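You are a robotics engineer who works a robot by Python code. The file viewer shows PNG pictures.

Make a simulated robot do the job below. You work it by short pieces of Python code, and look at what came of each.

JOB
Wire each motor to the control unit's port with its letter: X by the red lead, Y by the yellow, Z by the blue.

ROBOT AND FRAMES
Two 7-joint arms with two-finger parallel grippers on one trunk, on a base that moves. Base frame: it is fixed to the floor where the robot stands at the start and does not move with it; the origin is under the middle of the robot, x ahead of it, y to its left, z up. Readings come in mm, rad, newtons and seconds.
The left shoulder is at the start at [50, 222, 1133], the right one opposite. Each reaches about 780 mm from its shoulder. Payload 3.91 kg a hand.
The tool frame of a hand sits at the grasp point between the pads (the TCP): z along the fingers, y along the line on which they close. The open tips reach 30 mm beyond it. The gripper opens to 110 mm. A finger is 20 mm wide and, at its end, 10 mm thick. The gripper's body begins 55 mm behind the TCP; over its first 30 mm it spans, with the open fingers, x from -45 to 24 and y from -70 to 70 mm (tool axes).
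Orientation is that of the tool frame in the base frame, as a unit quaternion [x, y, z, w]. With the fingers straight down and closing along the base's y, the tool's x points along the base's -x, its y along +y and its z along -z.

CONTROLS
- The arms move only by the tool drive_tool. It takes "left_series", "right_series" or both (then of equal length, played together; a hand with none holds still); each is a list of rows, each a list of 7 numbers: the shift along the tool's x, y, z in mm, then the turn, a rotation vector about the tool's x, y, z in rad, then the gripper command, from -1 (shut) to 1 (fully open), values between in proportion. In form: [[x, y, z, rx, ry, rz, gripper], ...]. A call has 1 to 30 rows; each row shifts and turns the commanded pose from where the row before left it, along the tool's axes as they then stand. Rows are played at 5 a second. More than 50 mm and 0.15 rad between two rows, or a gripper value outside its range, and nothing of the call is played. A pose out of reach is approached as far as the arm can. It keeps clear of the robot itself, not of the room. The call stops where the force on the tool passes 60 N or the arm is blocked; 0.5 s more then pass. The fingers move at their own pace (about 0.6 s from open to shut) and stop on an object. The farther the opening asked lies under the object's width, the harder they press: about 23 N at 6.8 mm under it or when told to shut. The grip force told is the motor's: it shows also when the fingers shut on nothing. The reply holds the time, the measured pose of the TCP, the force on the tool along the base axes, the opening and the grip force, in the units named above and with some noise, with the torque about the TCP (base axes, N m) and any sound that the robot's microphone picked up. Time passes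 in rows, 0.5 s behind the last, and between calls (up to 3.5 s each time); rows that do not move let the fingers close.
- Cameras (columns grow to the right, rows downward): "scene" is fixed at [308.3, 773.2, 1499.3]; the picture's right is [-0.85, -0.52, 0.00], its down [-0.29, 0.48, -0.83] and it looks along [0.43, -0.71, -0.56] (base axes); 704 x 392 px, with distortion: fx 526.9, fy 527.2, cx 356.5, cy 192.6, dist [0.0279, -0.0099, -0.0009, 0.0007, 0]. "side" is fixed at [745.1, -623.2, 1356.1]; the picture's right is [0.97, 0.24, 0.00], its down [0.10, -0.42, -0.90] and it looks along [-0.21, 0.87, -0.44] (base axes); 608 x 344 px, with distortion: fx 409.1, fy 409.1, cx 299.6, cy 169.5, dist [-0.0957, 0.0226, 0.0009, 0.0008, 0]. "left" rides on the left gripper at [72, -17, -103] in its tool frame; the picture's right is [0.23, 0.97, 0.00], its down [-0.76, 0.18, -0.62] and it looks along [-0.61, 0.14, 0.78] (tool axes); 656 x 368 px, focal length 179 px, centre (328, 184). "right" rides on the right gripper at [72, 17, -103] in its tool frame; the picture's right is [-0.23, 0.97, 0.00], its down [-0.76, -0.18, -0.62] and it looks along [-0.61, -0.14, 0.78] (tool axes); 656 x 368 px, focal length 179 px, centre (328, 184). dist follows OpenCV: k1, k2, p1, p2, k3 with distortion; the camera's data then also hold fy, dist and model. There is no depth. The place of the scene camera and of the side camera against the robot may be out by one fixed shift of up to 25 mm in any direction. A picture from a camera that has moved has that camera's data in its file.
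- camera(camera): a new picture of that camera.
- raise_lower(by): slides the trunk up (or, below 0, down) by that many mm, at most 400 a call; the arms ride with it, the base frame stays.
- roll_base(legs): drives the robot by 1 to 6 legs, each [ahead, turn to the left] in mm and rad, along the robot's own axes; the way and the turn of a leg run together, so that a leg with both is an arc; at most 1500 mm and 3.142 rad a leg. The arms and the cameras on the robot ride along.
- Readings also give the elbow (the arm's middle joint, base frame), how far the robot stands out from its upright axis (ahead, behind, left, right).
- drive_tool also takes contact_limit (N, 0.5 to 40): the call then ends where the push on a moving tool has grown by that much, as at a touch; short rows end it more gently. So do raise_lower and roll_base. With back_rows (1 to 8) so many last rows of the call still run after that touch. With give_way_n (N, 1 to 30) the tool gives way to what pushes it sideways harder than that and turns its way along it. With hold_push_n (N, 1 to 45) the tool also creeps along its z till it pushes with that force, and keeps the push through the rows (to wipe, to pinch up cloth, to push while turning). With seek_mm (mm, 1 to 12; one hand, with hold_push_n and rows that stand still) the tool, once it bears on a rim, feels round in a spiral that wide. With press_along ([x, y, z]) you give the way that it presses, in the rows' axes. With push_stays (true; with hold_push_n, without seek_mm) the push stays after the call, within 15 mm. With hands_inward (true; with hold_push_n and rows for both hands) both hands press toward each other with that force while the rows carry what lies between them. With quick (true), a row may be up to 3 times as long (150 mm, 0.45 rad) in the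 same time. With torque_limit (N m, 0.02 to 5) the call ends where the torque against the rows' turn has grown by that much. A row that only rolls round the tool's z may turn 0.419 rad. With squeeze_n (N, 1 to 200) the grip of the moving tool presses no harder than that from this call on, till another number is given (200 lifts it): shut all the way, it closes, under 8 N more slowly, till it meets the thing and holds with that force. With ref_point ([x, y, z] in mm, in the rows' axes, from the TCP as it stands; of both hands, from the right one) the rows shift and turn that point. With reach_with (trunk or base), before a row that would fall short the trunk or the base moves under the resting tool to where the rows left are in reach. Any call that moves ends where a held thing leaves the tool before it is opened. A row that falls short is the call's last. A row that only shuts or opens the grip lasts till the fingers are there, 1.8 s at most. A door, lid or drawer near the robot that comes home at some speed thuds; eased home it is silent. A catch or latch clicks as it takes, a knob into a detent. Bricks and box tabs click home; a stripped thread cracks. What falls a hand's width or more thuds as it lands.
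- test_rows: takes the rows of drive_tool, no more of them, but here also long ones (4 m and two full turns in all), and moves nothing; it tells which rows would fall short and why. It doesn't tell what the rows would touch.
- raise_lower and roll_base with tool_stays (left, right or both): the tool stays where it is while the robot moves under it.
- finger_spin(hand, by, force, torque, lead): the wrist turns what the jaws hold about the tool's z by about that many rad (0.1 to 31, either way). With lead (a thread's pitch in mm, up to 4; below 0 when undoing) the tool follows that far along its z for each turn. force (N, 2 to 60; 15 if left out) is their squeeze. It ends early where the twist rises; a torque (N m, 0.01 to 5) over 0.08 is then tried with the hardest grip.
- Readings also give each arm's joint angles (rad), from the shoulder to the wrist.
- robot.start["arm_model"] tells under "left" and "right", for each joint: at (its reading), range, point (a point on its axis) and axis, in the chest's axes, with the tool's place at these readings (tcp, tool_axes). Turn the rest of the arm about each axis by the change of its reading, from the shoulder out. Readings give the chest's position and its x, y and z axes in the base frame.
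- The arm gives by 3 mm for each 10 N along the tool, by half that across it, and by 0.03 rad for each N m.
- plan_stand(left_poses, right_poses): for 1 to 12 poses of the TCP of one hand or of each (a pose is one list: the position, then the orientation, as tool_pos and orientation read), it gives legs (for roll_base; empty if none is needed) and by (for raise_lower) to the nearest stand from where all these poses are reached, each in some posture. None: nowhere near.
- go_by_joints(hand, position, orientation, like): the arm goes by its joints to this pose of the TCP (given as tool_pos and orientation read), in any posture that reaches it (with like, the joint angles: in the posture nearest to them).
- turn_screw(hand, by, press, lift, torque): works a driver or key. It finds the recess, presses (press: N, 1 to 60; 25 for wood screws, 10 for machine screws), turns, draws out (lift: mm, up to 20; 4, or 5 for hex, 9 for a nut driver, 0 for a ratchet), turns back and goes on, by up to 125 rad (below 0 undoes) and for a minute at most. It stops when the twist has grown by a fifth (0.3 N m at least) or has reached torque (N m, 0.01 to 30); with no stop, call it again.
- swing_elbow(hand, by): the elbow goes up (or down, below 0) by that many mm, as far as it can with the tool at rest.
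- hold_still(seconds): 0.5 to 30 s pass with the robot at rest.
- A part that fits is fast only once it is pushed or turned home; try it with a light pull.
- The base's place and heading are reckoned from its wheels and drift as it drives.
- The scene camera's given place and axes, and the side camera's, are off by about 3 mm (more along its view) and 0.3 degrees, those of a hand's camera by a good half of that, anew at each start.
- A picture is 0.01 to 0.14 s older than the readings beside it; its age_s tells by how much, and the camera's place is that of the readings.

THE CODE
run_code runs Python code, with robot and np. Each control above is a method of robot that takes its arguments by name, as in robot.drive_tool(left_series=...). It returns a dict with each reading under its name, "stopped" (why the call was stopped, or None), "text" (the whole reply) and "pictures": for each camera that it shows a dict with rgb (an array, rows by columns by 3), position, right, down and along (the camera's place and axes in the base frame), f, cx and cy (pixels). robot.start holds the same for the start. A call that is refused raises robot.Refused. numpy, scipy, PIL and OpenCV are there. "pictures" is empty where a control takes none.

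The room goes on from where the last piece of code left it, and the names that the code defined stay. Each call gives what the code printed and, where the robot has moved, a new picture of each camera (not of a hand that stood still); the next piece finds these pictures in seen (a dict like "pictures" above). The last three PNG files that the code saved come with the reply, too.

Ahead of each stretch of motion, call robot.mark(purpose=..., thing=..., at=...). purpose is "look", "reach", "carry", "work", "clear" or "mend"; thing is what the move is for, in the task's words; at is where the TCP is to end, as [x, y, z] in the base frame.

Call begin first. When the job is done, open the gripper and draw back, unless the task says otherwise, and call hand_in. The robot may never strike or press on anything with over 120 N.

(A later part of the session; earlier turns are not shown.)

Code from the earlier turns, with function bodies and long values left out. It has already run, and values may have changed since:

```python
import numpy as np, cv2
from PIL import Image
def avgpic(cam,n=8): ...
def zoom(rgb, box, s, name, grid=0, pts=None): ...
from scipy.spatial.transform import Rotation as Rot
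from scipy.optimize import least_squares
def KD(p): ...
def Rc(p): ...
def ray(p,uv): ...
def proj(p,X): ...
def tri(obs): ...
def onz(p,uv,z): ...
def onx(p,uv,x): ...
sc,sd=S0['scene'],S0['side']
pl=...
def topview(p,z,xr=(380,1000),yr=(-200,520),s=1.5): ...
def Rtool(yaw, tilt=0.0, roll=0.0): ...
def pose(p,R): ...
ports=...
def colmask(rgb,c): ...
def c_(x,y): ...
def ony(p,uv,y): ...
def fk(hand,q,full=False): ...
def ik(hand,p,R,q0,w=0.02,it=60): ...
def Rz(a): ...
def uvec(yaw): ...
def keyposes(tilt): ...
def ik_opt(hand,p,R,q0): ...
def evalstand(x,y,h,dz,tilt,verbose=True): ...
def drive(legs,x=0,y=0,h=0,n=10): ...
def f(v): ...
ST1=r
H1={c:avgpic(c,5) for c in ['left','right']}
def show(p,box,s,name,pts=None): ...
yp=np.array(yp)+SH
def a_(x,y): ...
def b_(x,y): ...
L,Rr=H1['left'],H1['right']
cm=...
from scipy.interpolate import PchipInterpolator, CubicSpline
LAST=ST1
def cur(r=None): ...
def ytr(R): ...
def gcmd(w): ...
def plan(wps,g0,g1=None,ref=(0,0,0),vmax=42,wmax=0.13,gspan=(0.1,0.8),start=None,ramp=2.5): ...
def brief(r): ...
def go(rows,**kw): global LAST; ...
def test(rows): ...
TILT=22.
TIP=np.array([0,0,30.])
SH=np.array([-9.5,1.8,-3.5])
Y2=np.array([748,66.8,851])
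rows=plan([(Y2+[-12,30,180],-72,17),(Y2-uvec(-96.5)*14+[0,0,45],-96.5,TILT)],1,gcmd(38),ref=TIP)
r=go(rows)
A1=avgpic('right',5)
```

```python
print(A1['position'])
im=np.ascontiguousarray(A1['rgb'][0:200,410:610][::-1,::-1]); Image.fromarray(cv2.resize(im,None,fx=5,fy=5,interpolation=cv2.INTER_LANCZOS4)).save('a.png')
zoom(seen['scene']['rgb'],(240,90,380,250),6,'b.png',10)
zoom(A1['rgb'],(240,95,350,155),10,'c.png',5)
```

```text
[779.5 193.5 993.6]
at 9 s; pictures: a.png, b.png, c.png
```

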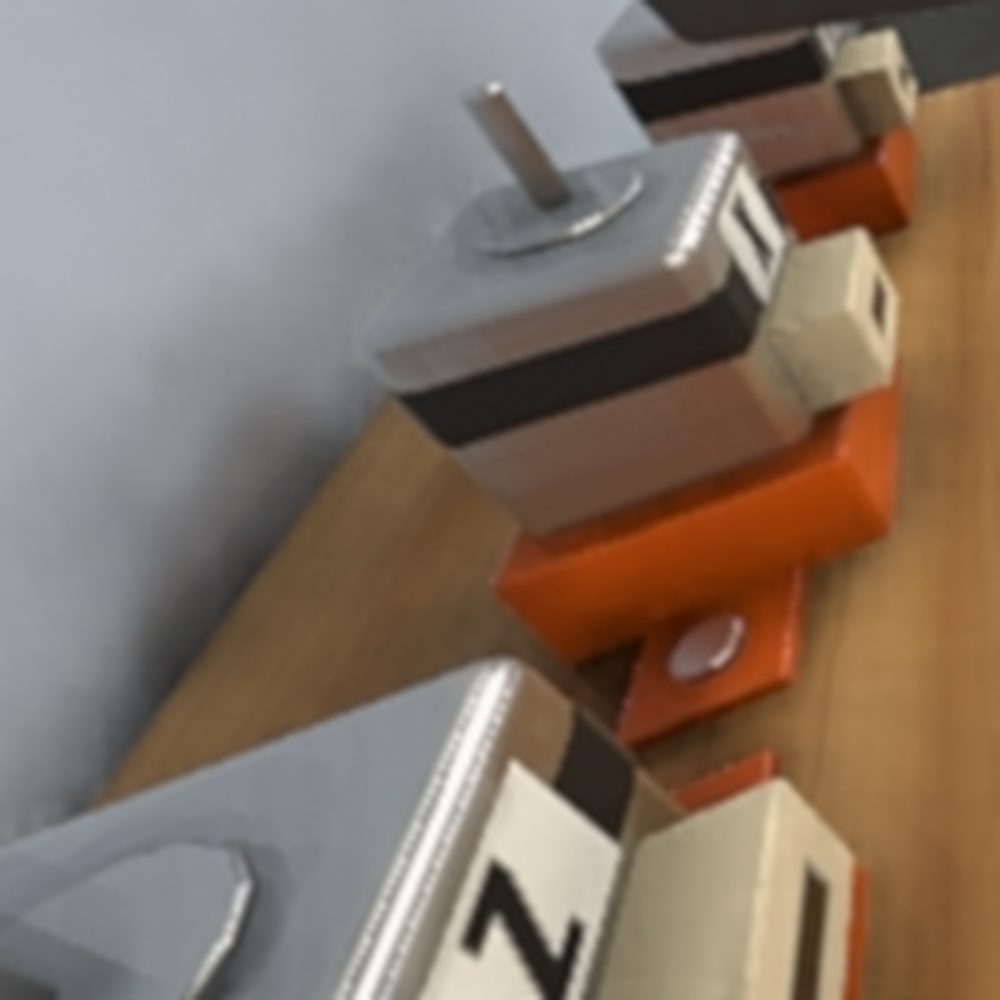

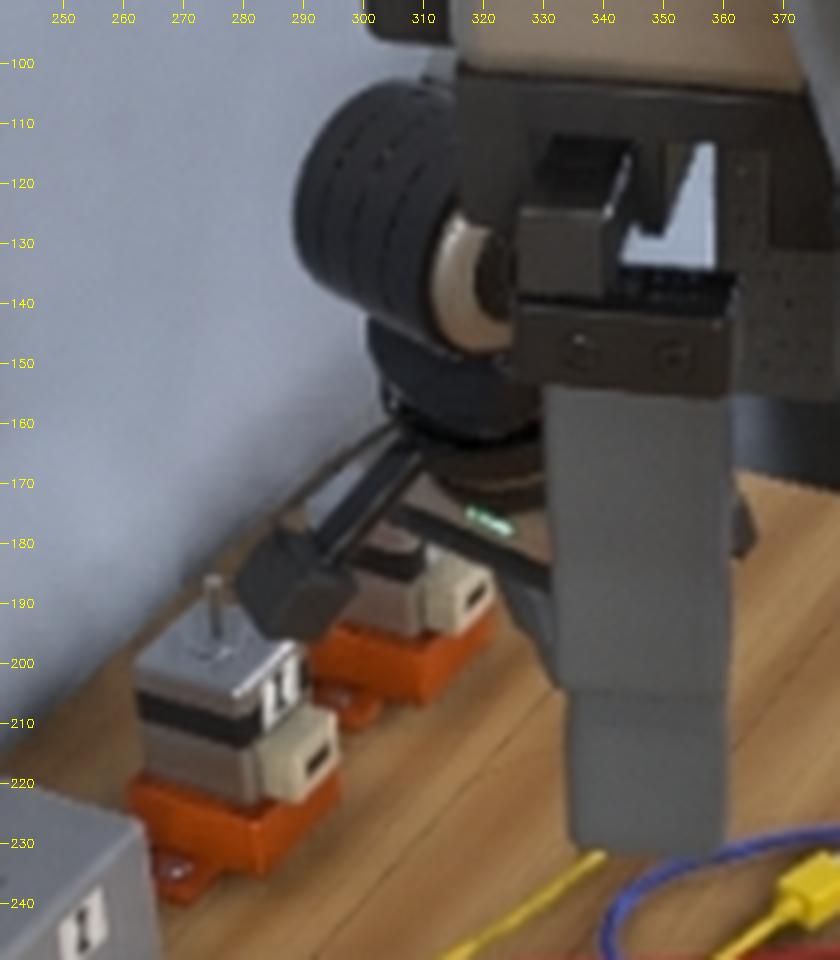

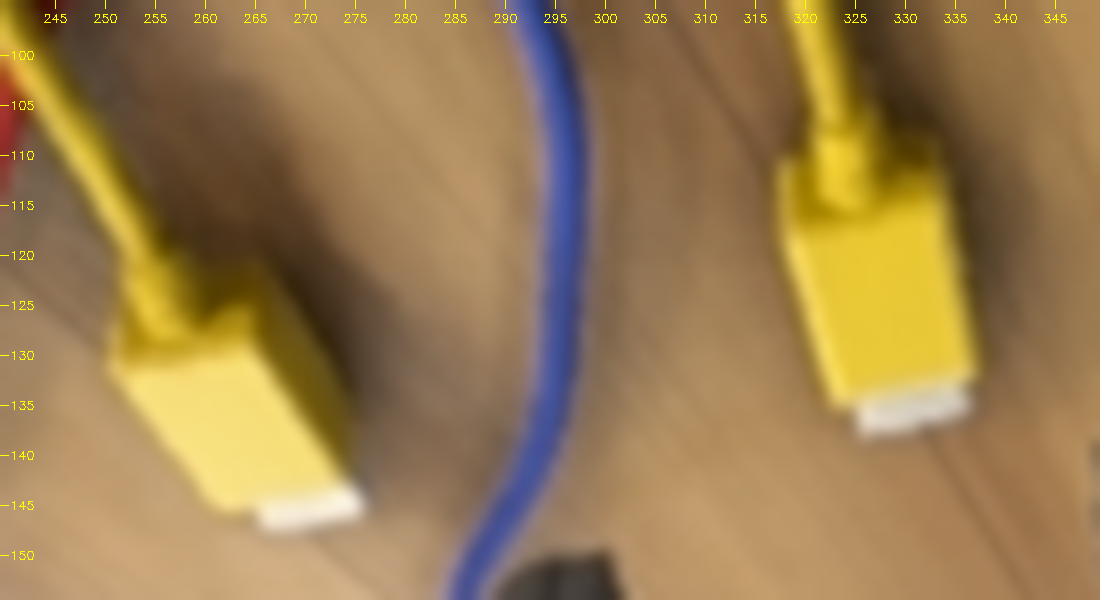

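```python
def Rplug(yaw,pitch=0,roll=0):  # pitch>0: nose down
    return Rot.from_euler('ZYX',[yaw,pitch,roll],degrees=True).as_matrix()
# plug frame: origin body centre, x to the tip, y left, z up
def corners(d):
    L,W,Hh,tl,tw,th=d
    return {'rlt':(-L/2,W/2,Hh/2),'rrt':(-L/2,-W/2,Hh/2),'flt':(L/2,W/2,Hh/2),'frt':(L/2,-W/2,Hh/2),'rlb':(-L/2,W/2,-Hh/2),'rrb':(-L/2,-W/2,-Hh/2),
    'tl':(L/2+tl,tw/2,th/2),'tr':(L/2+tl,-tw/2,th/2),'c':(0,0,0),'tip':(L/2+tl/2+0.7,0,0),'neck':(-L/2-8,0,0)}
# picture is upside down: picture right = plug's left
ob2={'rrt':(317.8,117.5),'rlt':(333.6,114.6),'flt':(337.2,132.2),'frt':(323,135.2),'tr':(325.4,138),'tl':(336.7,135.6),'rrb':(317.6,110.5),'rlb':(333,108)}
ob1={'rrt':(250.4,131.3),'rlt':(264.6,128.5),'flt':(274,142.8),'frt':(261,145.6),'tr':(265.6,147.6),'tl':(276,145.5),'rlb':(265.5,121)}
def fit():
    def f(v):
        d=v[:6]; C=corners(d); res=[]
        for ob,pv in ((ob2,v[6:12]),(ob1,v[12:18])):
            R=Rplug(*pv[3:])
            for k,uv in ob.items(): res+=list((proj(A1,pv[:3]+R@np.array(C[k]))[0]-uv)/0.4)
            low=min((pv[:3]+R@np.array([sx*d[0]/2,sy*d[1]/2,-d[2]/2]))[2] for sx in(-1,1) for sy in (-1,1)); res.append((low-845)/0.3)
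            res.append(pv[5]/5)
        res+=[(d[5]-4.5)/0.3]
        return res
    r=least_squares(f,[24,16,10,9,12,4.5,748,67,851,-96,3,0,680,79,853,-101,6,0]); return r
rr=fit(); print(rr.x[:6],rr.x[6:12],rr.x[12:],np.abs(rr.fun).max())
# fingers as given by the arm's readings
p,R=cur(); w=LAST['right_gripper_width']/2
fp=[p+R@np.array([x,s*y,30]) for x in(-10,10) for s in(-1,1) for y in (w,w+10)]
zoom(A1['rgb'],(270,125,390,205),9,'a.png',5,proj(A1,fp))
```

```text
[21.23 14.94 10.52  7.16 12.37  4.5 ] [751.08  72.21 851.32 -97.75  -4.49   1.7 ] [683.77  83.1  850.33 -98.65   0.52  -0.  ] 0.955428262083835
at 9 s; pictures: a.png
```

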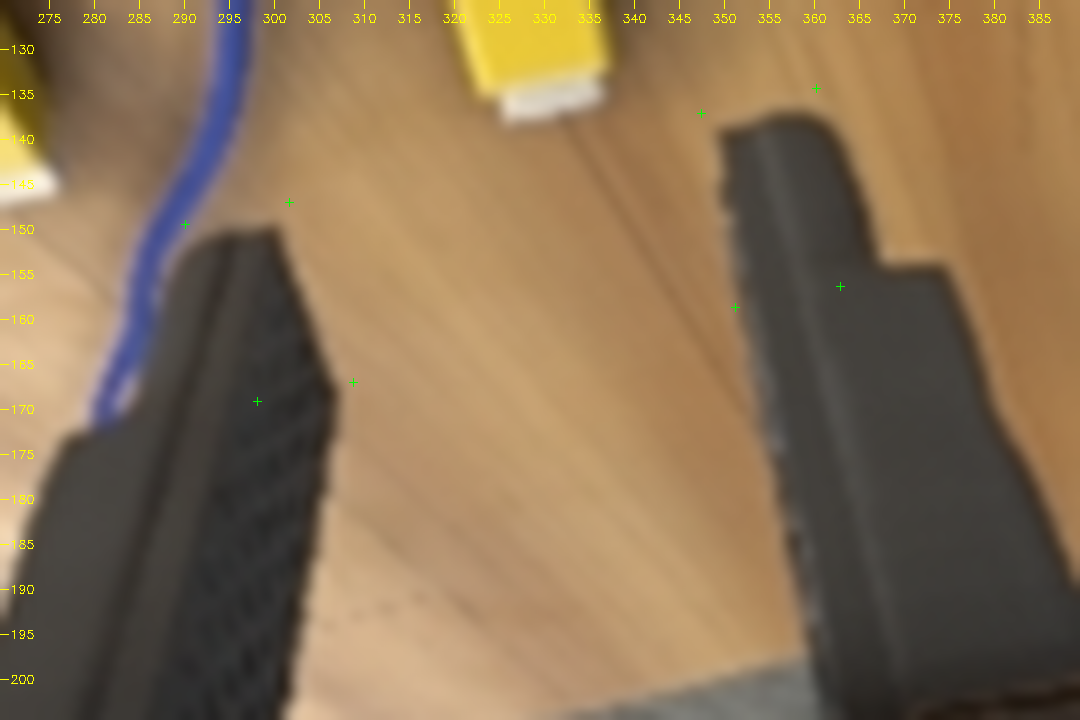

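```python
LM={'orange2':[607.6,173,845],'green':[594,80,845],'dark':[585.1,227.3,845],'orange':[584.8,292,845],'teal':[605.6,287.2,845],'pink':[497,-45,845]}
LM['green']=tri([(sc,(418,255)),(sd,(309.5,238.5))])[0]+SH
LM['pink']=tri([(sc,(489.2,235.6)),(sd,(248.3,269.7))])[0]+SH
LM['s2']=np.array([887.7,33,943.4])+SH; LM['s1']=np.array([877.2,138.1,943.1])+SH; LM['s3']=np.array([899.1,-72.1,944.7])+SH
for k in ports: LM[k]=np.array(ports[k])+SH
LM['w2']=onz(A1,(468.5,70),848)
def shifted(p,s):
    q=dict(p); q['position']=np.array(p['position'])+s; return q
views={'sc':shifted(sc,SH),'sd':shifted(sd,SH),'R1':H1['right'],'L1':H1['left'],'A1':A1}
def sheet(vs,names,name,half=9,s=6,pts=None):
    pts=pts or LM; rows=[]
    for v in vs:
        p=views[v]; row=[]
        for k in names:
            X=np.array(pts[k],float); uv=proj(p,X)[0]; n=(2*half+1)*s
            h,w=p['rgb'].shape[:2]
            if (X-p['position'])@p['along']<10 or not(0<uv[0]<w and 0<uv[1]<h): t=np.zeros((n,n,3),np.uint8)
            else:
                M=np.array([[1/s,0,uv[0]-(n-1)/2/s],[0,1/s,uv[1]-(n-1)/2/s]])
                t=cv2.warpAffine(p['rgb'],M,(n,n),flags=cv2.INTER_CUBIC|cv2.WARP_INVERSE_MAP)
                cv2.drawMarker(t,(n//2,n//2),(0,255,0),cv2.MARKER_CROSS,5,1)
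            cv2.putText(t,v+' '+k,(1,10),0,0.35,(255,255,255),1); t[-1]=0;t[:,-1]=0; row.append(t)
        rows.append(np.hstack(row))
    Image.fromarray(np.vstack(rows)).save(name)
sheet(list(views),['orange2','green','dark','orange','teal','pink','w2'],'a.png',s=8)
sheet(list(views),['s1','s2','s3','m1','m2','m3','cZ','cY','cX'],'b.png',s=7)
```

```text
at 9 s; pictures: a.png, b.png
```

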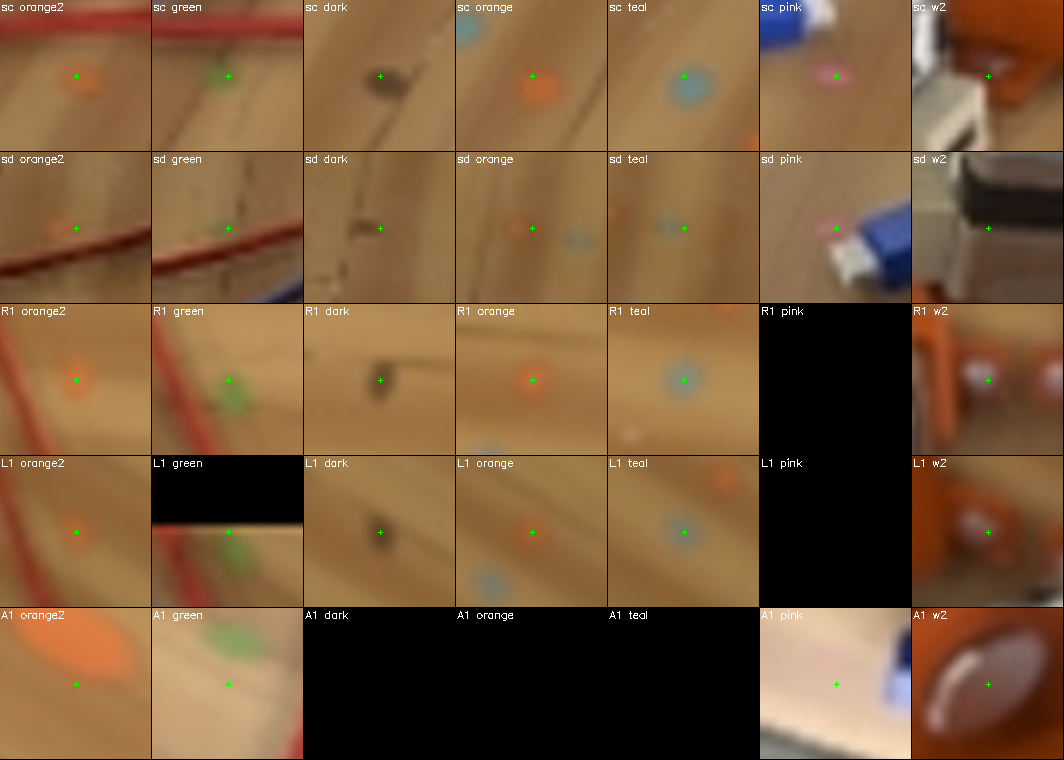

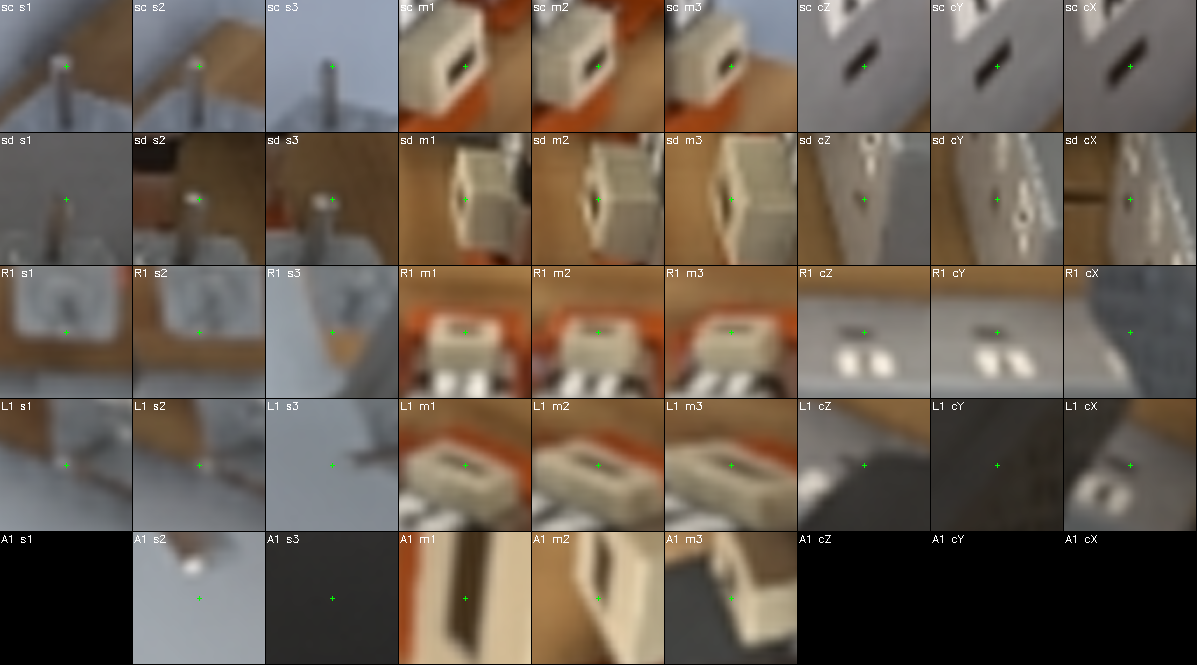

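```python
OBS=[]
def addsheet(vs,names,picks,half,s,pts=None,sig=0.3):
    pts=pts or LM; n=(2*half+1)*s
    for (x,y,*o) in picks:
        v=vs[int(y//n)]; k=names[int(x//n)]; uv=proj(views[v],pts[k])[0]
        OBS.append((v,k,uv+(np.array([x%n,y%n])-(n-1)/2)/s,o[0] if o else sig))
vs=list(views)
addsheet(vs,['orange2','green','dark','orange','teal','pink','w2'],[(82,81),(219,77),(386,84),(540,89),(691,87),(833,76),
 (64,228,.5),(224,230,.6),(364,228),(518,227,.5),(669,228),(829,229,.5),
 (76,380),(233,393),(380,381),(533,380),(684,380),(981,376,.5),
 (77,532),(235,552,.5),(380,534),(533,532),(684,531),(976,527,.5),
 (77,641,.5),(234,641),(833,663,.7),(986,683,.7)],9,8)
addsheet(vs,['s1','s2','s3','m1','m2','m3','cZ','cY','cX'],[(61,63,.5),(195,64,.5),(328,64,.5),(461,64),(594,64),(727,64),(861,63),(993,63),(1127,62),
 (60,201,.6),(193,200,.5),(325,202,.5),(461,199),(593,200),(726,201),(861,200),(995,200),(1127,199),
 (464,329),(595,329),(727,328),(855,333),(989,333),
 (63,463,.5),(461,464),(594,462),(728,461),(1116,467,.5),
 (187,561,1.),(600,566,.5),(727,572,.6)],9,7)
HAND={'R1':'R','A1':'R','L1':'L'}
TOOLR={'R1':Rot.from_quat(ST1['right_orientation']).as_matrix(),'A1':cur()[1],'L1':Rot.from_quat(ST1['left_orientation']).as_matrix()}
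FIXED={'sc':sc,'sd':sd}
def corrected(p,dc):  # dc: shift (camera axes), rotvec (camera axes)
    R=Rc(p); q=dict(p); q['position']=np.array(p['position'])+R.T@dc[:3]
    R2=(R.T@Rot.from_rotvec(dc[3:6]).as_matrix()).T; q['right'],q['down'],q['along']=R2; return q
def moved(p,g):
    Rg=Rz(np.degrees(g[3])); q=dict(p); c=np.array([700,100,850.])
    q['position']=Rg@(np.array(p['position'])-c)+c+g[:3]
    for a in('right','down','along'): q[a]=Rg@np.array(p[a])
    return q
TABLEPTS={'orange2','green','dark','orange','teal','pink'}
def BA(verbose=True):
    global CAL,LMF,ZT,CV
    names=sorted({o[1] for o in OBS}); hv=[v for v in HAND]
    def cams(x):
        C={}
        for i,v in enumerate(('sc','sd')): C[v]=moved(corrected(FIXED[v],x[12+6*i:18+6*i]),x[24:28])
        for j,v in enumerate(hv):
            C[v]=corrected(corrected(views[v],x[0:6] if HAND[v]=='R' else x[6:12]),x[29+6*j:35+6*j])
        return C
    n0=29+6*len(hv)
    sig=np.r_[np.tile([1.7,1.7,3,.003,.003,.003],2),np.tile([3,3,5,.005,.005,.005],2),[30,30,30,.01],100,np.tile([.3,.3,.3,.001,.001,.001],len(hv))]
    byv={}
    for v,k,uv,s in OBS: byv.setdefault(v,[]).append((names.index(k),uv,s))
    byv={v:(np.array([a[0] for a in l]),np.array([a[1] for a in l]),np.array([a[2] for a in l])) for v,l in byv.items()}
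    ti=[names.index(k) for k in TABLEPTS if k in names]
    def f(x):
        C=cams(x); X=x[n0:].reshape(-1,3); res=[x[:n0]/sig,(X[ti,2]-845-x[28])/0.1]
        for v,(ii,uv,s) in byv.items(): res.append(((proj(C[v],X[ii])-uv)/s[:,None]).ravel())
        return np.concatenate(res)
    x0=np.r_[np.zeros(n0),np.array([LM[k] for k in names],float).ravel()]; x0[24:27]=SH
    r=least_squares(f,x0,x_scale=np.r_[np.minimum(sig,3),np.ones(len(x0)-n0)],loss='soft_l1',f_scale=2); x=r.x
    sdv=np.sqrt(np.diag(np.linalg.pinv(r.jac.T@r.jac)))
    CAL={'R':x[:6],'L':x[6:12]}; CV=cams(x); ZT=845+x[28]; LMF={k:x[n0+3*i:n0+3*i+3] for i,k in enumerate(names)}
    if verbose:
        print('rms',np.sqrt(np.mean(r.fun**2)),'R',x[:3],np.degrees(x[3:6]),'+-',sdv[:3],'L',x[6:9],np.degrees(x[9:12]),'shift',x[24:27],np.degrees(x[27]),'ZT %.2f +- %.2f'%(ZT,sdv[28]))
        for i,k in enumerate(names): print(k,LMF[k],'+-',sdv[n0+3*i:n0+3*i+3])
        for v,k,uv,s in OBS:
            e=proj(CV[v],LMF[k])[0]-uv
            if np.abs(e).max()>2.5*s: print('  outlier',v,k,e)
BA()
p,R=cur(); fp=[p+R@np.array([x,s*y,30]) for x in(-10,10) for s in(-1,1) for y in (w,w+10)]
zoom(A1['rgb'],(270,125,390,205),9,'a.png',5,proj(CV['A1'],fp))
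```

```text
rms 0.33769582015346034 R [ 0.04 -0.02  0.5 ] [-0.06  0.06  0.05] +- [0.96 1.35 1.33] L [1.34 0.29 0.82] [-0.01  0.09  0.05] shift [-3.7   1.16 -8.98] -0.35967167559733537 ZT 840.48 +- 1.83
cX [812.87 378.82 876.71] +- [1.22 1.15 1.97]
cY [818.68 320.52 876.3 ] +- [1.04 1.06 1.93]
cZ [823.73 263.13 876.09] +- [0.96 1.   1.92]
dark [585.79 229.07 840.48] +- [0.79 0.79 1.83]
green [593.45  76.87 840.49] +- [0.71 0.71 1.83]
m1 [836.83 135.72 875.91] +- [0.87 0.9  1.88]
m2 [846.65  30.74 875.45] +- [0.83 0.93 1.84]
m3 [856.87 -75.13 875.36] +- [0.95 1.05 1.86]
orange [585.25 294.38 840.48] +- [0.86 0.85 1.83]
orange2 [608.2  174.05 840.48] +- [0.75 0.68 1.83]
pink [499.46 -48.91 840.48] +- [1.04 1.18 1.83]
s1 [870.62 138.88 934.6 ] +- [1.22 1.23 1.99]
s2 [880.14  33.24 935.03] +- [1.07 1.35 1.83]
s3 [890.98 -71.87 935.67] +- [1.23 1.53 2.  ]
teal [606.18 289.17 840.48] +- [0.84 0.84 1.83]
w2 [877.09  72.74 846.38] +- [1.74 1.84 2.93]
at 9 s; pictures: a.png
```

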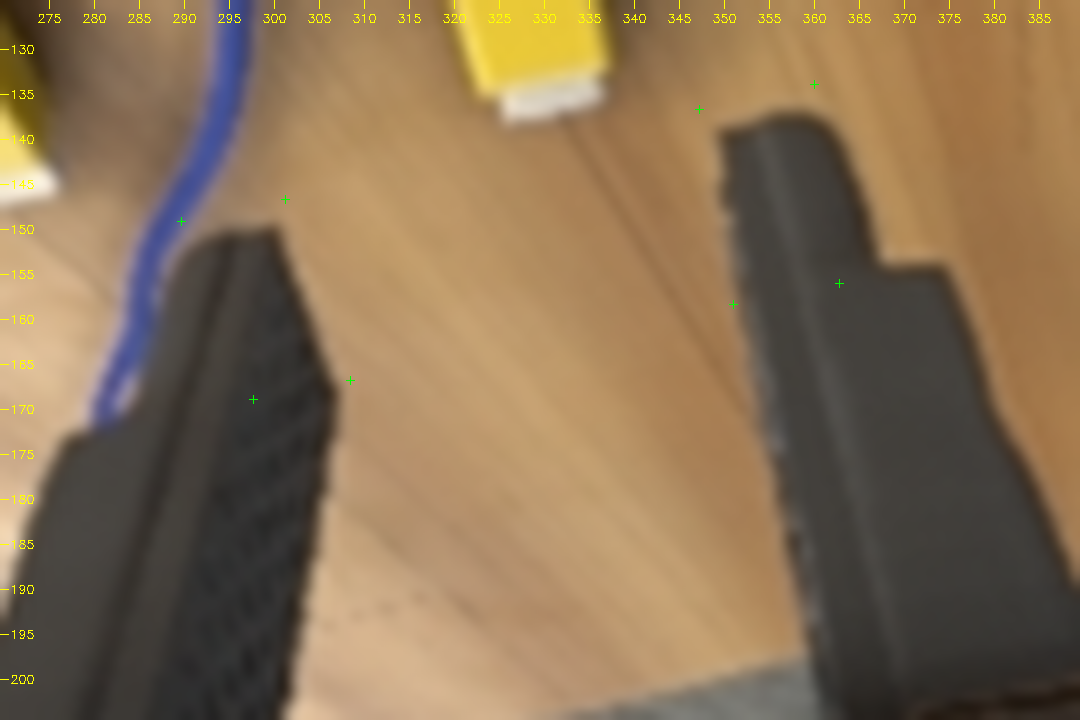

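```python
def a_(x,y): return (190+x/5-0.5,y/5-0.5)
def b_(x,y): return (30+x/5-0.5,20+y/5-0.5)
ex2=[('sc','tip',pl['Y2']['tip'][0]),('sd','tip',pl['Y2']['tip'][1]),('sc','c',pl['Y2']['body'][0]),('sd','c',pl['Y2']['body'][1]),('R1','c',a_(532,568)),('L1','c',b_(591,266)),('R1','tip',a_(499,559)),('L1','tip',b_(547,238))]
ex1=[('sc','tip',pl['Y1']['tip'][0]),('sd','tip',pl['Y1']['tip'][1]),('sc','c',pl['Y1']['body'][0]),('sd','c',pl['Y1']['body'][1]),('R1','c',a_(563,430)),('L1','c',b_(627,143)),('R1','tip',a_(529,418)),('L1','tip',b_(586,108))]
def f(v):
    d=v[:6]; C=corners(d); res=[]
    for ob,ex,pv in ((ob2,ex2,v[6:12]),(ob1,ex1,v[12:18])):
        R=Rplug(*pv[3:])
        for k,uv in ob.items(): res+=list((proj(CV['A1'],pv[:3]+R@np.array(C[k]))[0]-uv)/0.4)
        for vv,k,uv in ex: res+=list((proj(CV[vv],pv[:3]+R@np.array(C[k]))[0]-uv)/0.5)
        low=min((pv[:3]+R@np.array([sx*d[0]/2,sy*d[1]/2,-d[2]/2]))[2] for sx in(-1,1) for sy in (-1,1)); res.append((low-ZT)/0.5)
        res.append(pv[5]/5)
    res+=[(d[5]-4.5)/0.3]
    return res
rr=least_squares(f,[24,16,10,9,12,4.5,748,67,847,-96,3,0,680,79,849,-101,6,0]); print(rr.x[:6],rr.x[6:12],rr.x[12:],np.abs(rr.fun).max())
print(np.sqrt(np.diag(np.linalg.inv(rr.jac.T@rr.jac))))
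DIM=rr.x[:6].copy()
def wire(pv,d=None):
    L,W,Hh,tl,tw,th=DIM if d is None else d; R=Rplug(*pv[3:]); E=[]
    for (x0,x1,w,h) in ((-L/2,L/2,W/2,Hh/2),(L/2,L/2+tl,tw/2,th/2)):
        V=np.array([[x,y,z] for x in(x0,x1) for y in(-w,w) for z in(-h,h)])@R.T+pv[:3]
        E+=[(V[i],V[j]) for i in range(8) for j in range(i) if bin(i^j).count('1')==1]
    return E
def draw(p,E,half,s,center=None):
    c=proj(p,np.mean([e[0] for e in E],0) if center is None else center)[0]; n=2*half*s; o=c-(n-1)/2/s
    t=cv2.warpAffine(p['rgb'],np.array([[1/s,0,o[0]],[0,1/s,o[1]]]),(n,n),flags=cv2.INTER_CUBIC|cv2.WARP_INVERSE_MAP)
    for a,b in E:
        uv=(proj(p,[a,b])-o)*s; cv2.line(t,tuple(int(x) for x in uv[0]*16),tuple(int(x) for x in uv[1]*16),(0,255,0),1,cv2.LINE_AA,4)
    return t
Image.fromarray(np.vstack([np.hstack([draw(CV[v],wire(pv),20 if v=='A1' else 10,6 if v=='A1' else 12) for v in ('sc','sd','R1','L1','A1')]) for pv in (rr.x[6:12],rr.x[12:])])).save('a.png')
PY2,PY1=rr.x[6:12].copy(),rr.x[12:].copy()
```

```text
[24.   15.34  9.83  8.16 12.79  4.36] [750.14  67.   846.16 -98.1    0.93   1.93] [ 681.64   79.95  847.16 -101.33    5.54   -1.41] 1.5434664673039151
[0.67 0.26 0.44 0.5  0.46 0.29 0.15 0.36 0.4  0.6  1.75 1.32 0.24 0.31 0.38 0.89 1.49 1.47]
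at 9 s; pictures: a.png
```

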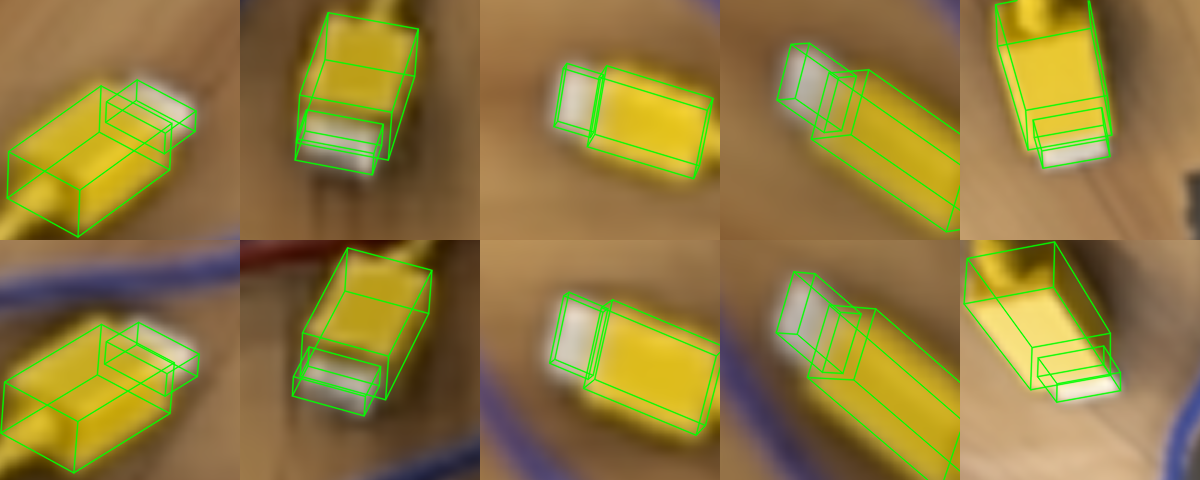

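```python
TILT=16.
T=PY2[:3]-uvec(PY2[3])*2; T[2]=ZT-0.5
robot.mark(purpose="reach",thing="yellow lead's plug",at=[float(x) for x in T+[0,0,3.5]-Rtool(PY2[3],TILT)@TIP])
rows=plan([(T+[0,0,16],PY2[3],TILT),(T,PY2[3],TILT)],gcmd(38),gcmd(30),ref=TIP,vmax=8,ramp=2)
print(len(rows))
r=go(rows,contact_limit=2.5)
p,R=cur(); print('tip',p+R@TIP,'low corner',p+R@np.array([10,0,30]))
A2=avgpic('right',5)
zoom(A2['rgb'],(270,110,390,205),9,'a.png',5)
```

```text
9
t 12.5 stopped stopped in row 9 (right hand): the force on the tool changed by as much as was asked; the commanded pose now lies on the row's line, as far along as the tool got | tcp [752.5  75.7 871.5] ytr [-97.88  16.39  -0.09] F [-0.6, -0.5, 0.9] T [-0.03, 0.0, 0.0] w 29.9 gf 0.0
  q [1.663, 0.562, -2.185, 1.567, -1.503, 1.292, -0.089] elbow [686.7, -103.8, 1204.3] chest [260.5, 122.1, 1193.7]
  > right joints allow a turn about the tool's z of: [3.142, -2.793]
  > stopped in row 9 (right hand): the force on the tool changed by as much as was asked; the commanded pose now lies on the row's line, as far along as the tool got
tip [751.29  67.32 842.72] low corner [752.6   76.82 839.9 ]
at 13 s; pictures: scene, right, side, a.png
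```

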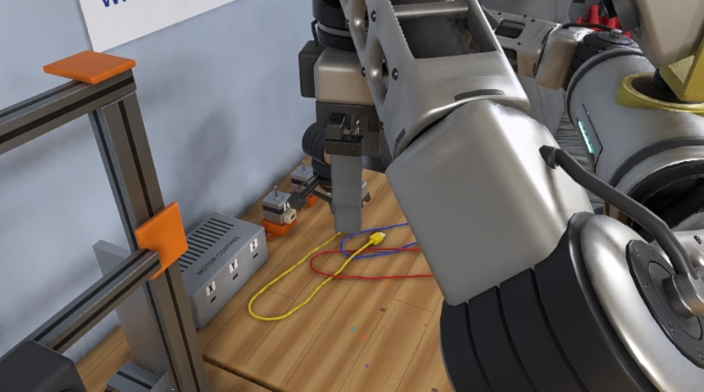

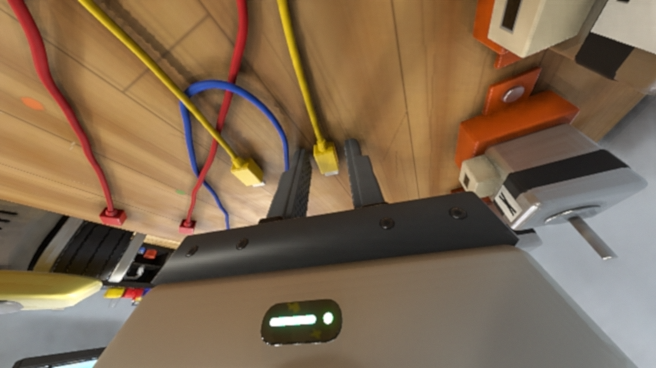

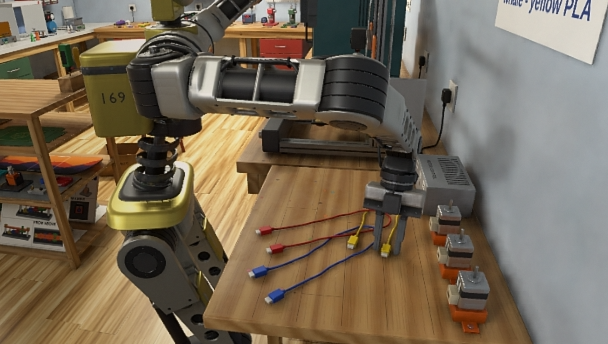

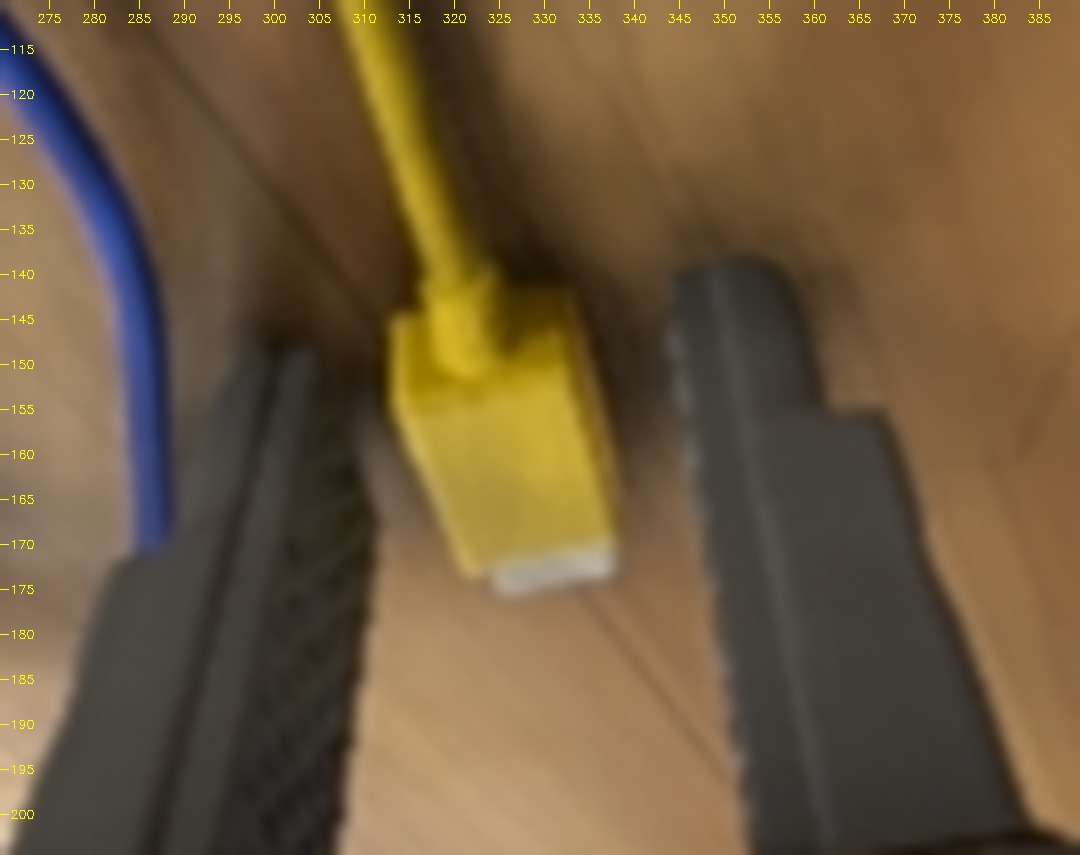

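```python
def addview(n,p):
    views[n]=p; HAND[n]='R'; CV[n]=corrected(p,CAL['R']); return CV[n]
addview('A2',A2)
ob2b={'rrt':(313,154.8),'rlt':(331.6,151.5),'flt':(338,169.6),'frt':(321.3,173.6),'tr':(324.6,175.6),'tl':(337.7,173.2),'rrb':(313,144.8),'rlb':(333,141.5)}
def f(v):
    d=v[:6]; pv=v[6:12]; C=corners(d); res=[]; R=Rplug(*pv[3:])
    for vv,ob in (('A1',ob2),('A2',ob2b)):
        for k,uv in ob.items(): res+=list((proj(CV[vv],pv[:3]+R@np.array(C[k]))[0]-uv)/0.4)
    for vv,k,uv in ex2: res+=list((proj(CV[vv],pv[:3]+R@np.array(C[k]))[0]-uv)/0.5)
    low=min((pv[:3]+R@np.array([sx*d[0]/2,sy*d[1]/2,-d[2]/2]))[2] for sx in(-1,1) for sy in (-1,1)); res.append((low-840.3)/1)
    res+=[(d[5]-4.5)/0.3]
    return res
rr=least_squares(f,np.r_[DIM,PY2]); print(rr.x[:6],rr.x[6:],np.abs(rr.fun).max()); print(np.sqrt(np.diag(np.linalg.inv(rr.jac.T@rr.jac))))
pv=rr.x[6:]; Rp=Rplug(*pv[3:]); p,R=cur()
for x in (10,-10): print('finger corner in plug frame',Rp.T@(p+R@np.array([x,0,30])-pv[:3]))
# seen corners of the right-side finger on its pad plane
for uv in ((304.6,148.5),(311.6,167.7)):
    o,d=ray(CV['A2'],uv); o=R.T@(o-p); d=R.T@d; print('seen corner, tool frame',o+d*(-15.8-o[1])/d[1])
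o,d=ray(CV['A2'],(344.7,140)); o=R.T@(o-p); d=R.T@d; print(o+d*(29-o[2])/d[2])
Image.fromarray(np.hstack([draw(CV[v],wire(pv,rr.x[:6]),25,9) for v in ('A1','A2')])).save('a.png')
im=np.ascontiguousarray(A2['rgb'][0:260,440:656][::-1,::-1]); Image.fromarray(cv2.resize(im,None,fx=4,fy=4,interpolation=cv2.INTER_LANCZOS4)).save('b.png')
```

```text
[25.07 15.3   9.78  8.22 12.62  4.48] [749.84  67.76 847.18 -97.97   3.43   2.54] 3.462189275949612
[0.88 0.22 0.46 0.54 0.41 0.3  0.13 0.37 0.44 0.44 1.76 0.86]
finger corner in plug frame [-8.9   1.13 -7.89]
finger corner in plug frame [ 9.91  1.47 -1.12]
seen corner, tool frame [ 12.76 -15.8   23.01]
seen corner, tool frame [ -6.24 -15.8   23.95]
[ 9.8  15.87 29.  ]
at 13 s; pictures: a.png, b.png
```

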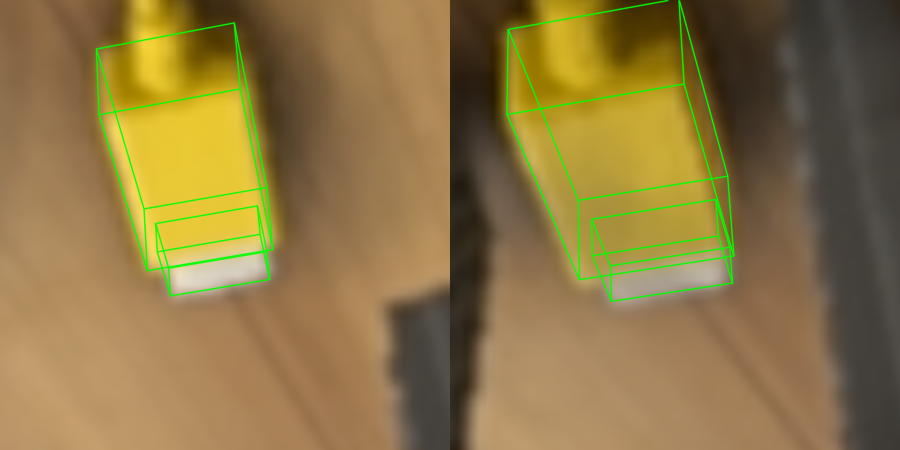

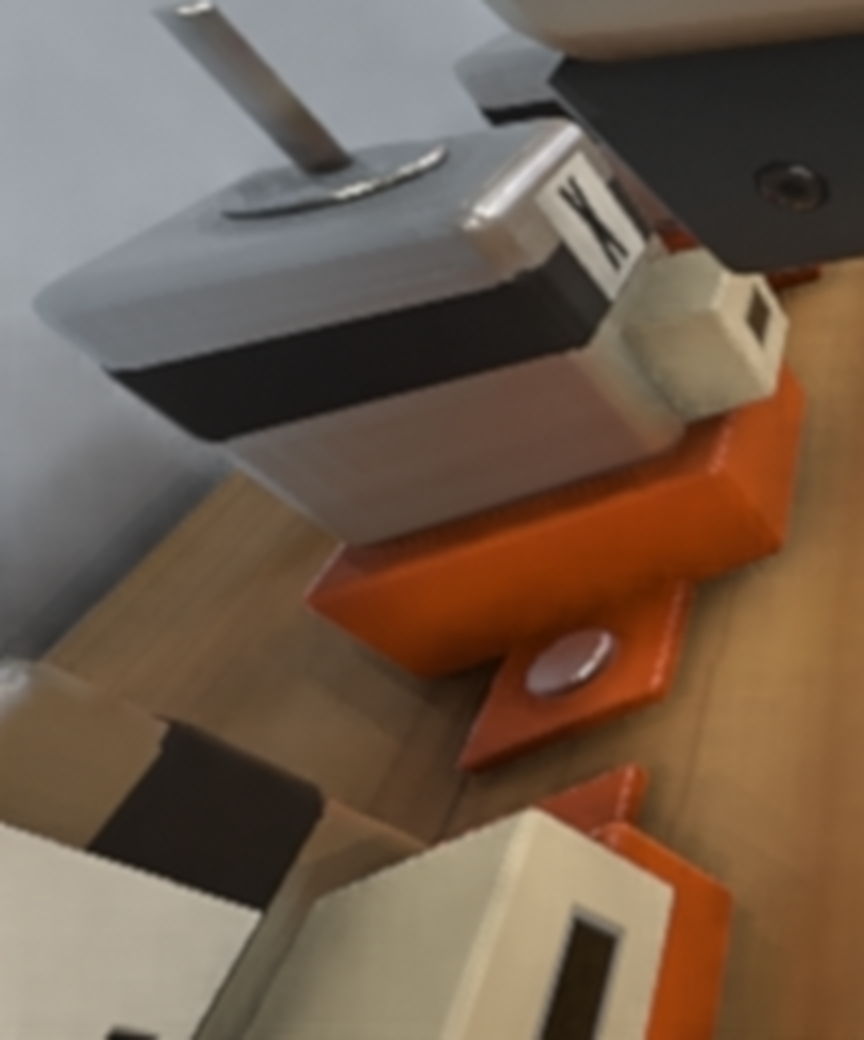

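```python
DIM=np.array([24.5,15.5,10,8.2,12.6,4.5])
p,R=cur(); d=Rp@np.array([-1.8,-1.0,0]); d[2]=0.7
r=go([[*map(float,R.T@d),0,0,0,gcmd(24)],[0,0,0,0,0,0,-1]])
A3=avgpic('right',5); addview('A3',A3)
zoom(A3['rgb'],(290,125,370,190),12,'a.png',5)
```

```text
t 13.2 stopped None | tcp [752.1  78.7 871.9] ytr [-97.89  16.32  -0.18] F [1.1, -0.1, 0.4] T [-0.02, 0.02, 0.02] w 14.9 gf 22.8
  q [1.663, 0.559, -2.183, 1.569, -1.501, 1.293, -0.084] elbow [686.3, -102.9, 1207.6] chest [260.6, 122.1, 1193.8]
  > right joints allow a turn about the tool's z of: [3.142, -2.793]
at 13 s; pictures: scene, right, side, a.png
```

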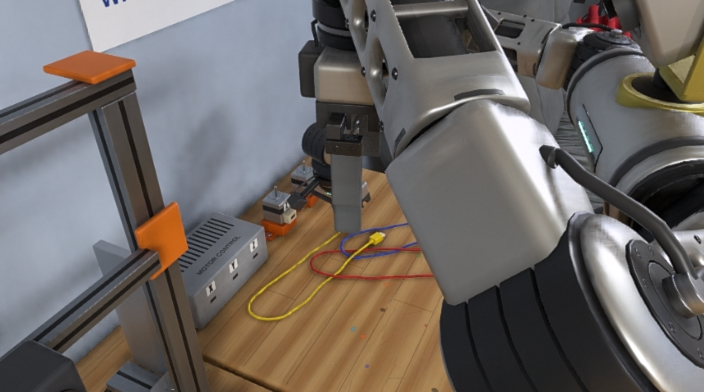

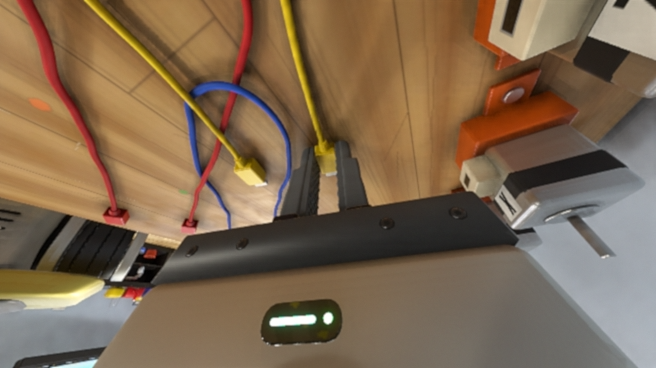

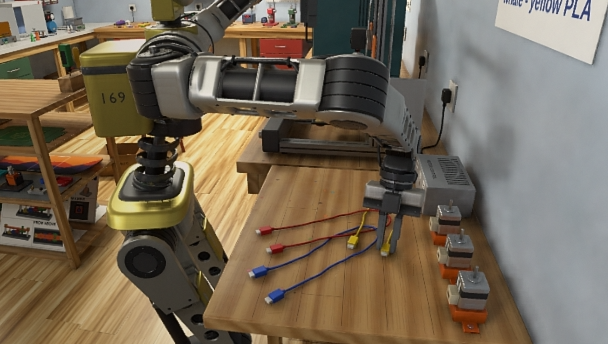

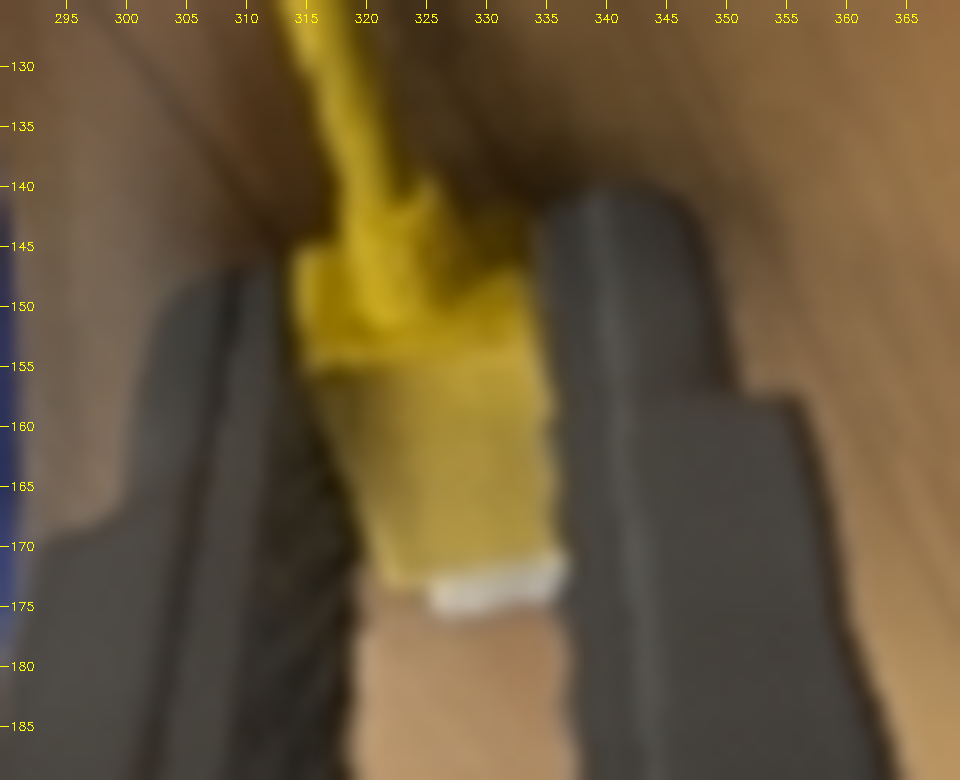

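```python
def toolcam(cv,r=None):
    """camera in a frame at the TCP with x forward (-tool x), y left, z up (-tool z)"""
    p,R=cur(r); Mh=R@np.diag([-1.,1,-1]); q=dict(cv); q['position']=Mh.T@(cv['position']-p)
    for a in('right','down','along'): q[a]=Mh.T@cv[a]
    return q
tc=toolcam(CV['A3']); print(tc['position'])
ob={'rrt':(315,155),'flt':None,'frt':(321.8,173.6),'tr':(325.4,176),'rrb':(314,145)}
def fit_hand(tc,ob,x0,prior,sg):
    C=corners(DIM)
    def f(v):
        R=Rplug(*v[3:]); res=list((v-prior)/sg)
        for k,uv in ob.items():
            if uv is not None: res+=list((proj(tc,v[:3]+R@np.array(C[k]))[0]-uv)/0.4)
        return res
    r=least_squares(f,x0); return r.x,np.sqrt(np.diag(np.linalg.inv(r.jac.T@r.jac))),r.fun[6:]
p,R=cur(); Mh=R@np.diag([-1.,1,-1]); pr=np.r_[Mh.T@(pv[:3]-p),Rot.from_matrix(Mh.T@Rp).as_euler('ZYX',degrees=True)]; print('before closing',pr)
prior=pr.copy(); prior[[1,3,5]]=0
h1,s1,e=fit_hand(tc,ob,prior,prior,np.array([1,.7,1,.3,3,.3])); print(h1,s1,e)
h2,s2,e=fit_hand(tc,dict(ob,rlt=(333.3,153.3),tl=(337.5,174)),prior,prior,np.array([1,.7,1,2,3,10])); print(h2,s2,e)
Image.fromarray(np.hstack([draw(tc,wire(h),25,10) for h in (h1,h2)])).save('a.png')
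```

```text
[-70.34  17.33 104.42]
before closing [  3.75  -0.66 -26.85  -0.07  19.75   2.7 ]
[  4.17  -0.61 -25.96  -0.16  17.59  -0.01] [0.49 0.22 0.82 0.28 0.92 0.3 ] [-1.28 -0.75  0.85 -0.73  0.59 -0.38  0.4   1.42]
[  4.91  -0.93 -26.11  -1.04  18.96   4.28] [0.47 0.19 0.78 0.54 0.69 1.29] [-2.21  0.59 -1.12 -0.93 -1.14 -0.88  1.71  1.9   1.27 -1.7   1.98  0.4 ]
at 13 s; pictures: a.png
```

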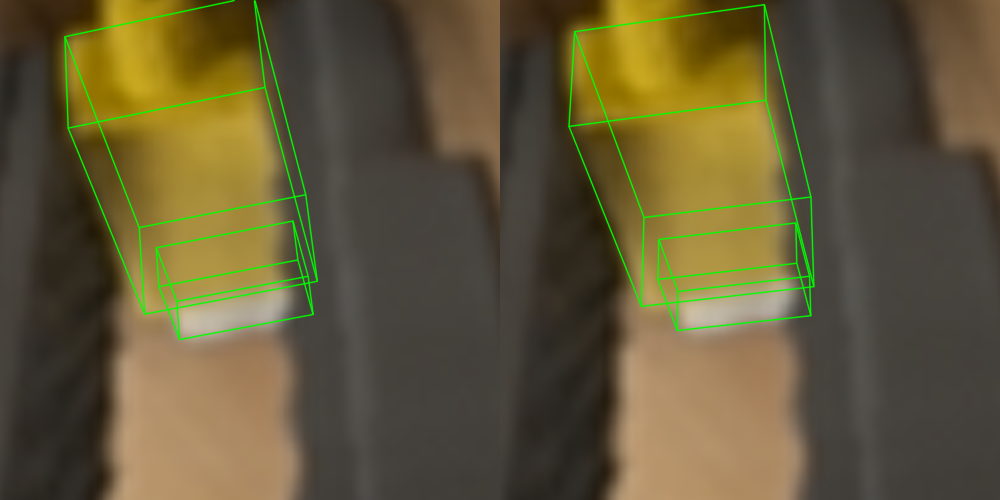

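```python
PYAW=5.45; U=uvec(PYAW); V=uvec(PYAW+90)
PORT={k:LMF[k]+[0,0,0] for k in ports}
for k in PORT: PORT[k][2]=875.8
def refof(h): return np.array([-h[0],h[1],-h[2]])
hp=np.array([4.2,-0.5,-26.2,0,18.5,0]); NOSE=DIM[0]/2+DIM[3]
E=PORT['cY']-U*(NOSE+18)
p,R=cur(); c0=p+R@refof(hp)
rows=plan([(c0+[0,8,25],-95,16.5),([728,185,905],-45,18),([738,296,888],0,18.5),(E,PYAW,hp[4])],-1,ref=refof(hp),vmax=30,wmax=0.12)
test(rows)
robot.mark(purpose="carry",thing="yellow lead to the control unit's port Y",at=[float(x) for x in PORT['cY']-U*DIM[0]/2-Rtool(PYAW,hp[4])@refof(hp)])
r=go(rows)
B1=avgpic('right',5); addview('B1',B1)
def slot(c,w=13.2,h=5.0):
    Vv=[c+V*a*w/2+np.array([0,0,b*h/2]) for a,b in((-1,-1),(1,-1),(1,1),(-1,1))]; return [(Vv[i],Vv[(i+1)%4]) for i in range(4)]
def plugworld(h,r=None):
    p,R=cur(r); Mh=R@np.diag([-1.,1,-1]); return np.r_[p+Mh@h[:3],Rot.from_matrix(Mh@Rplug(*h[3:])).as_euler('ZYX',degrees=True)]
def look(cv,port,h,name='a.png',half=32,s=8):
    pw=plugworld(h); c=(pw[:3]+PORT[port])/2
    Image.fromarray(np.hstack([draw(cv,[],half,s,c),draw(cv,wire(pw)+slot(PORT[port]),half,s,c)])).save(name); print('plug',pw,'centre px',proj(cv,c)[0])
look(CV['B1'],'cY',hp)
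```

```text
19 rows: every row is in reach
t 17.5 stopped None | tcp [768.2 316.1 900.9] ytr [ 5.33 18.69  0.63] F [0.6, -0.8, -0.2] T [0.01, 0.01, 0.0] w 14.9 gf 23.0
  q [1.616, 0.049, -2.051, 1.208, -1.702, 1.1, -1.595] elbow [664.0, 45.3, 1195.6] chest [259.3, 122.0, 1191.8]
  > right joints allow a turn about the tool's z of: [4.712, -1.396]
plug [780.54 317.01 877.42   5.33  -0.19   0.63] centre px [333.71 173.46]
at 17 s; pictures: scene, right, side, a.png
```

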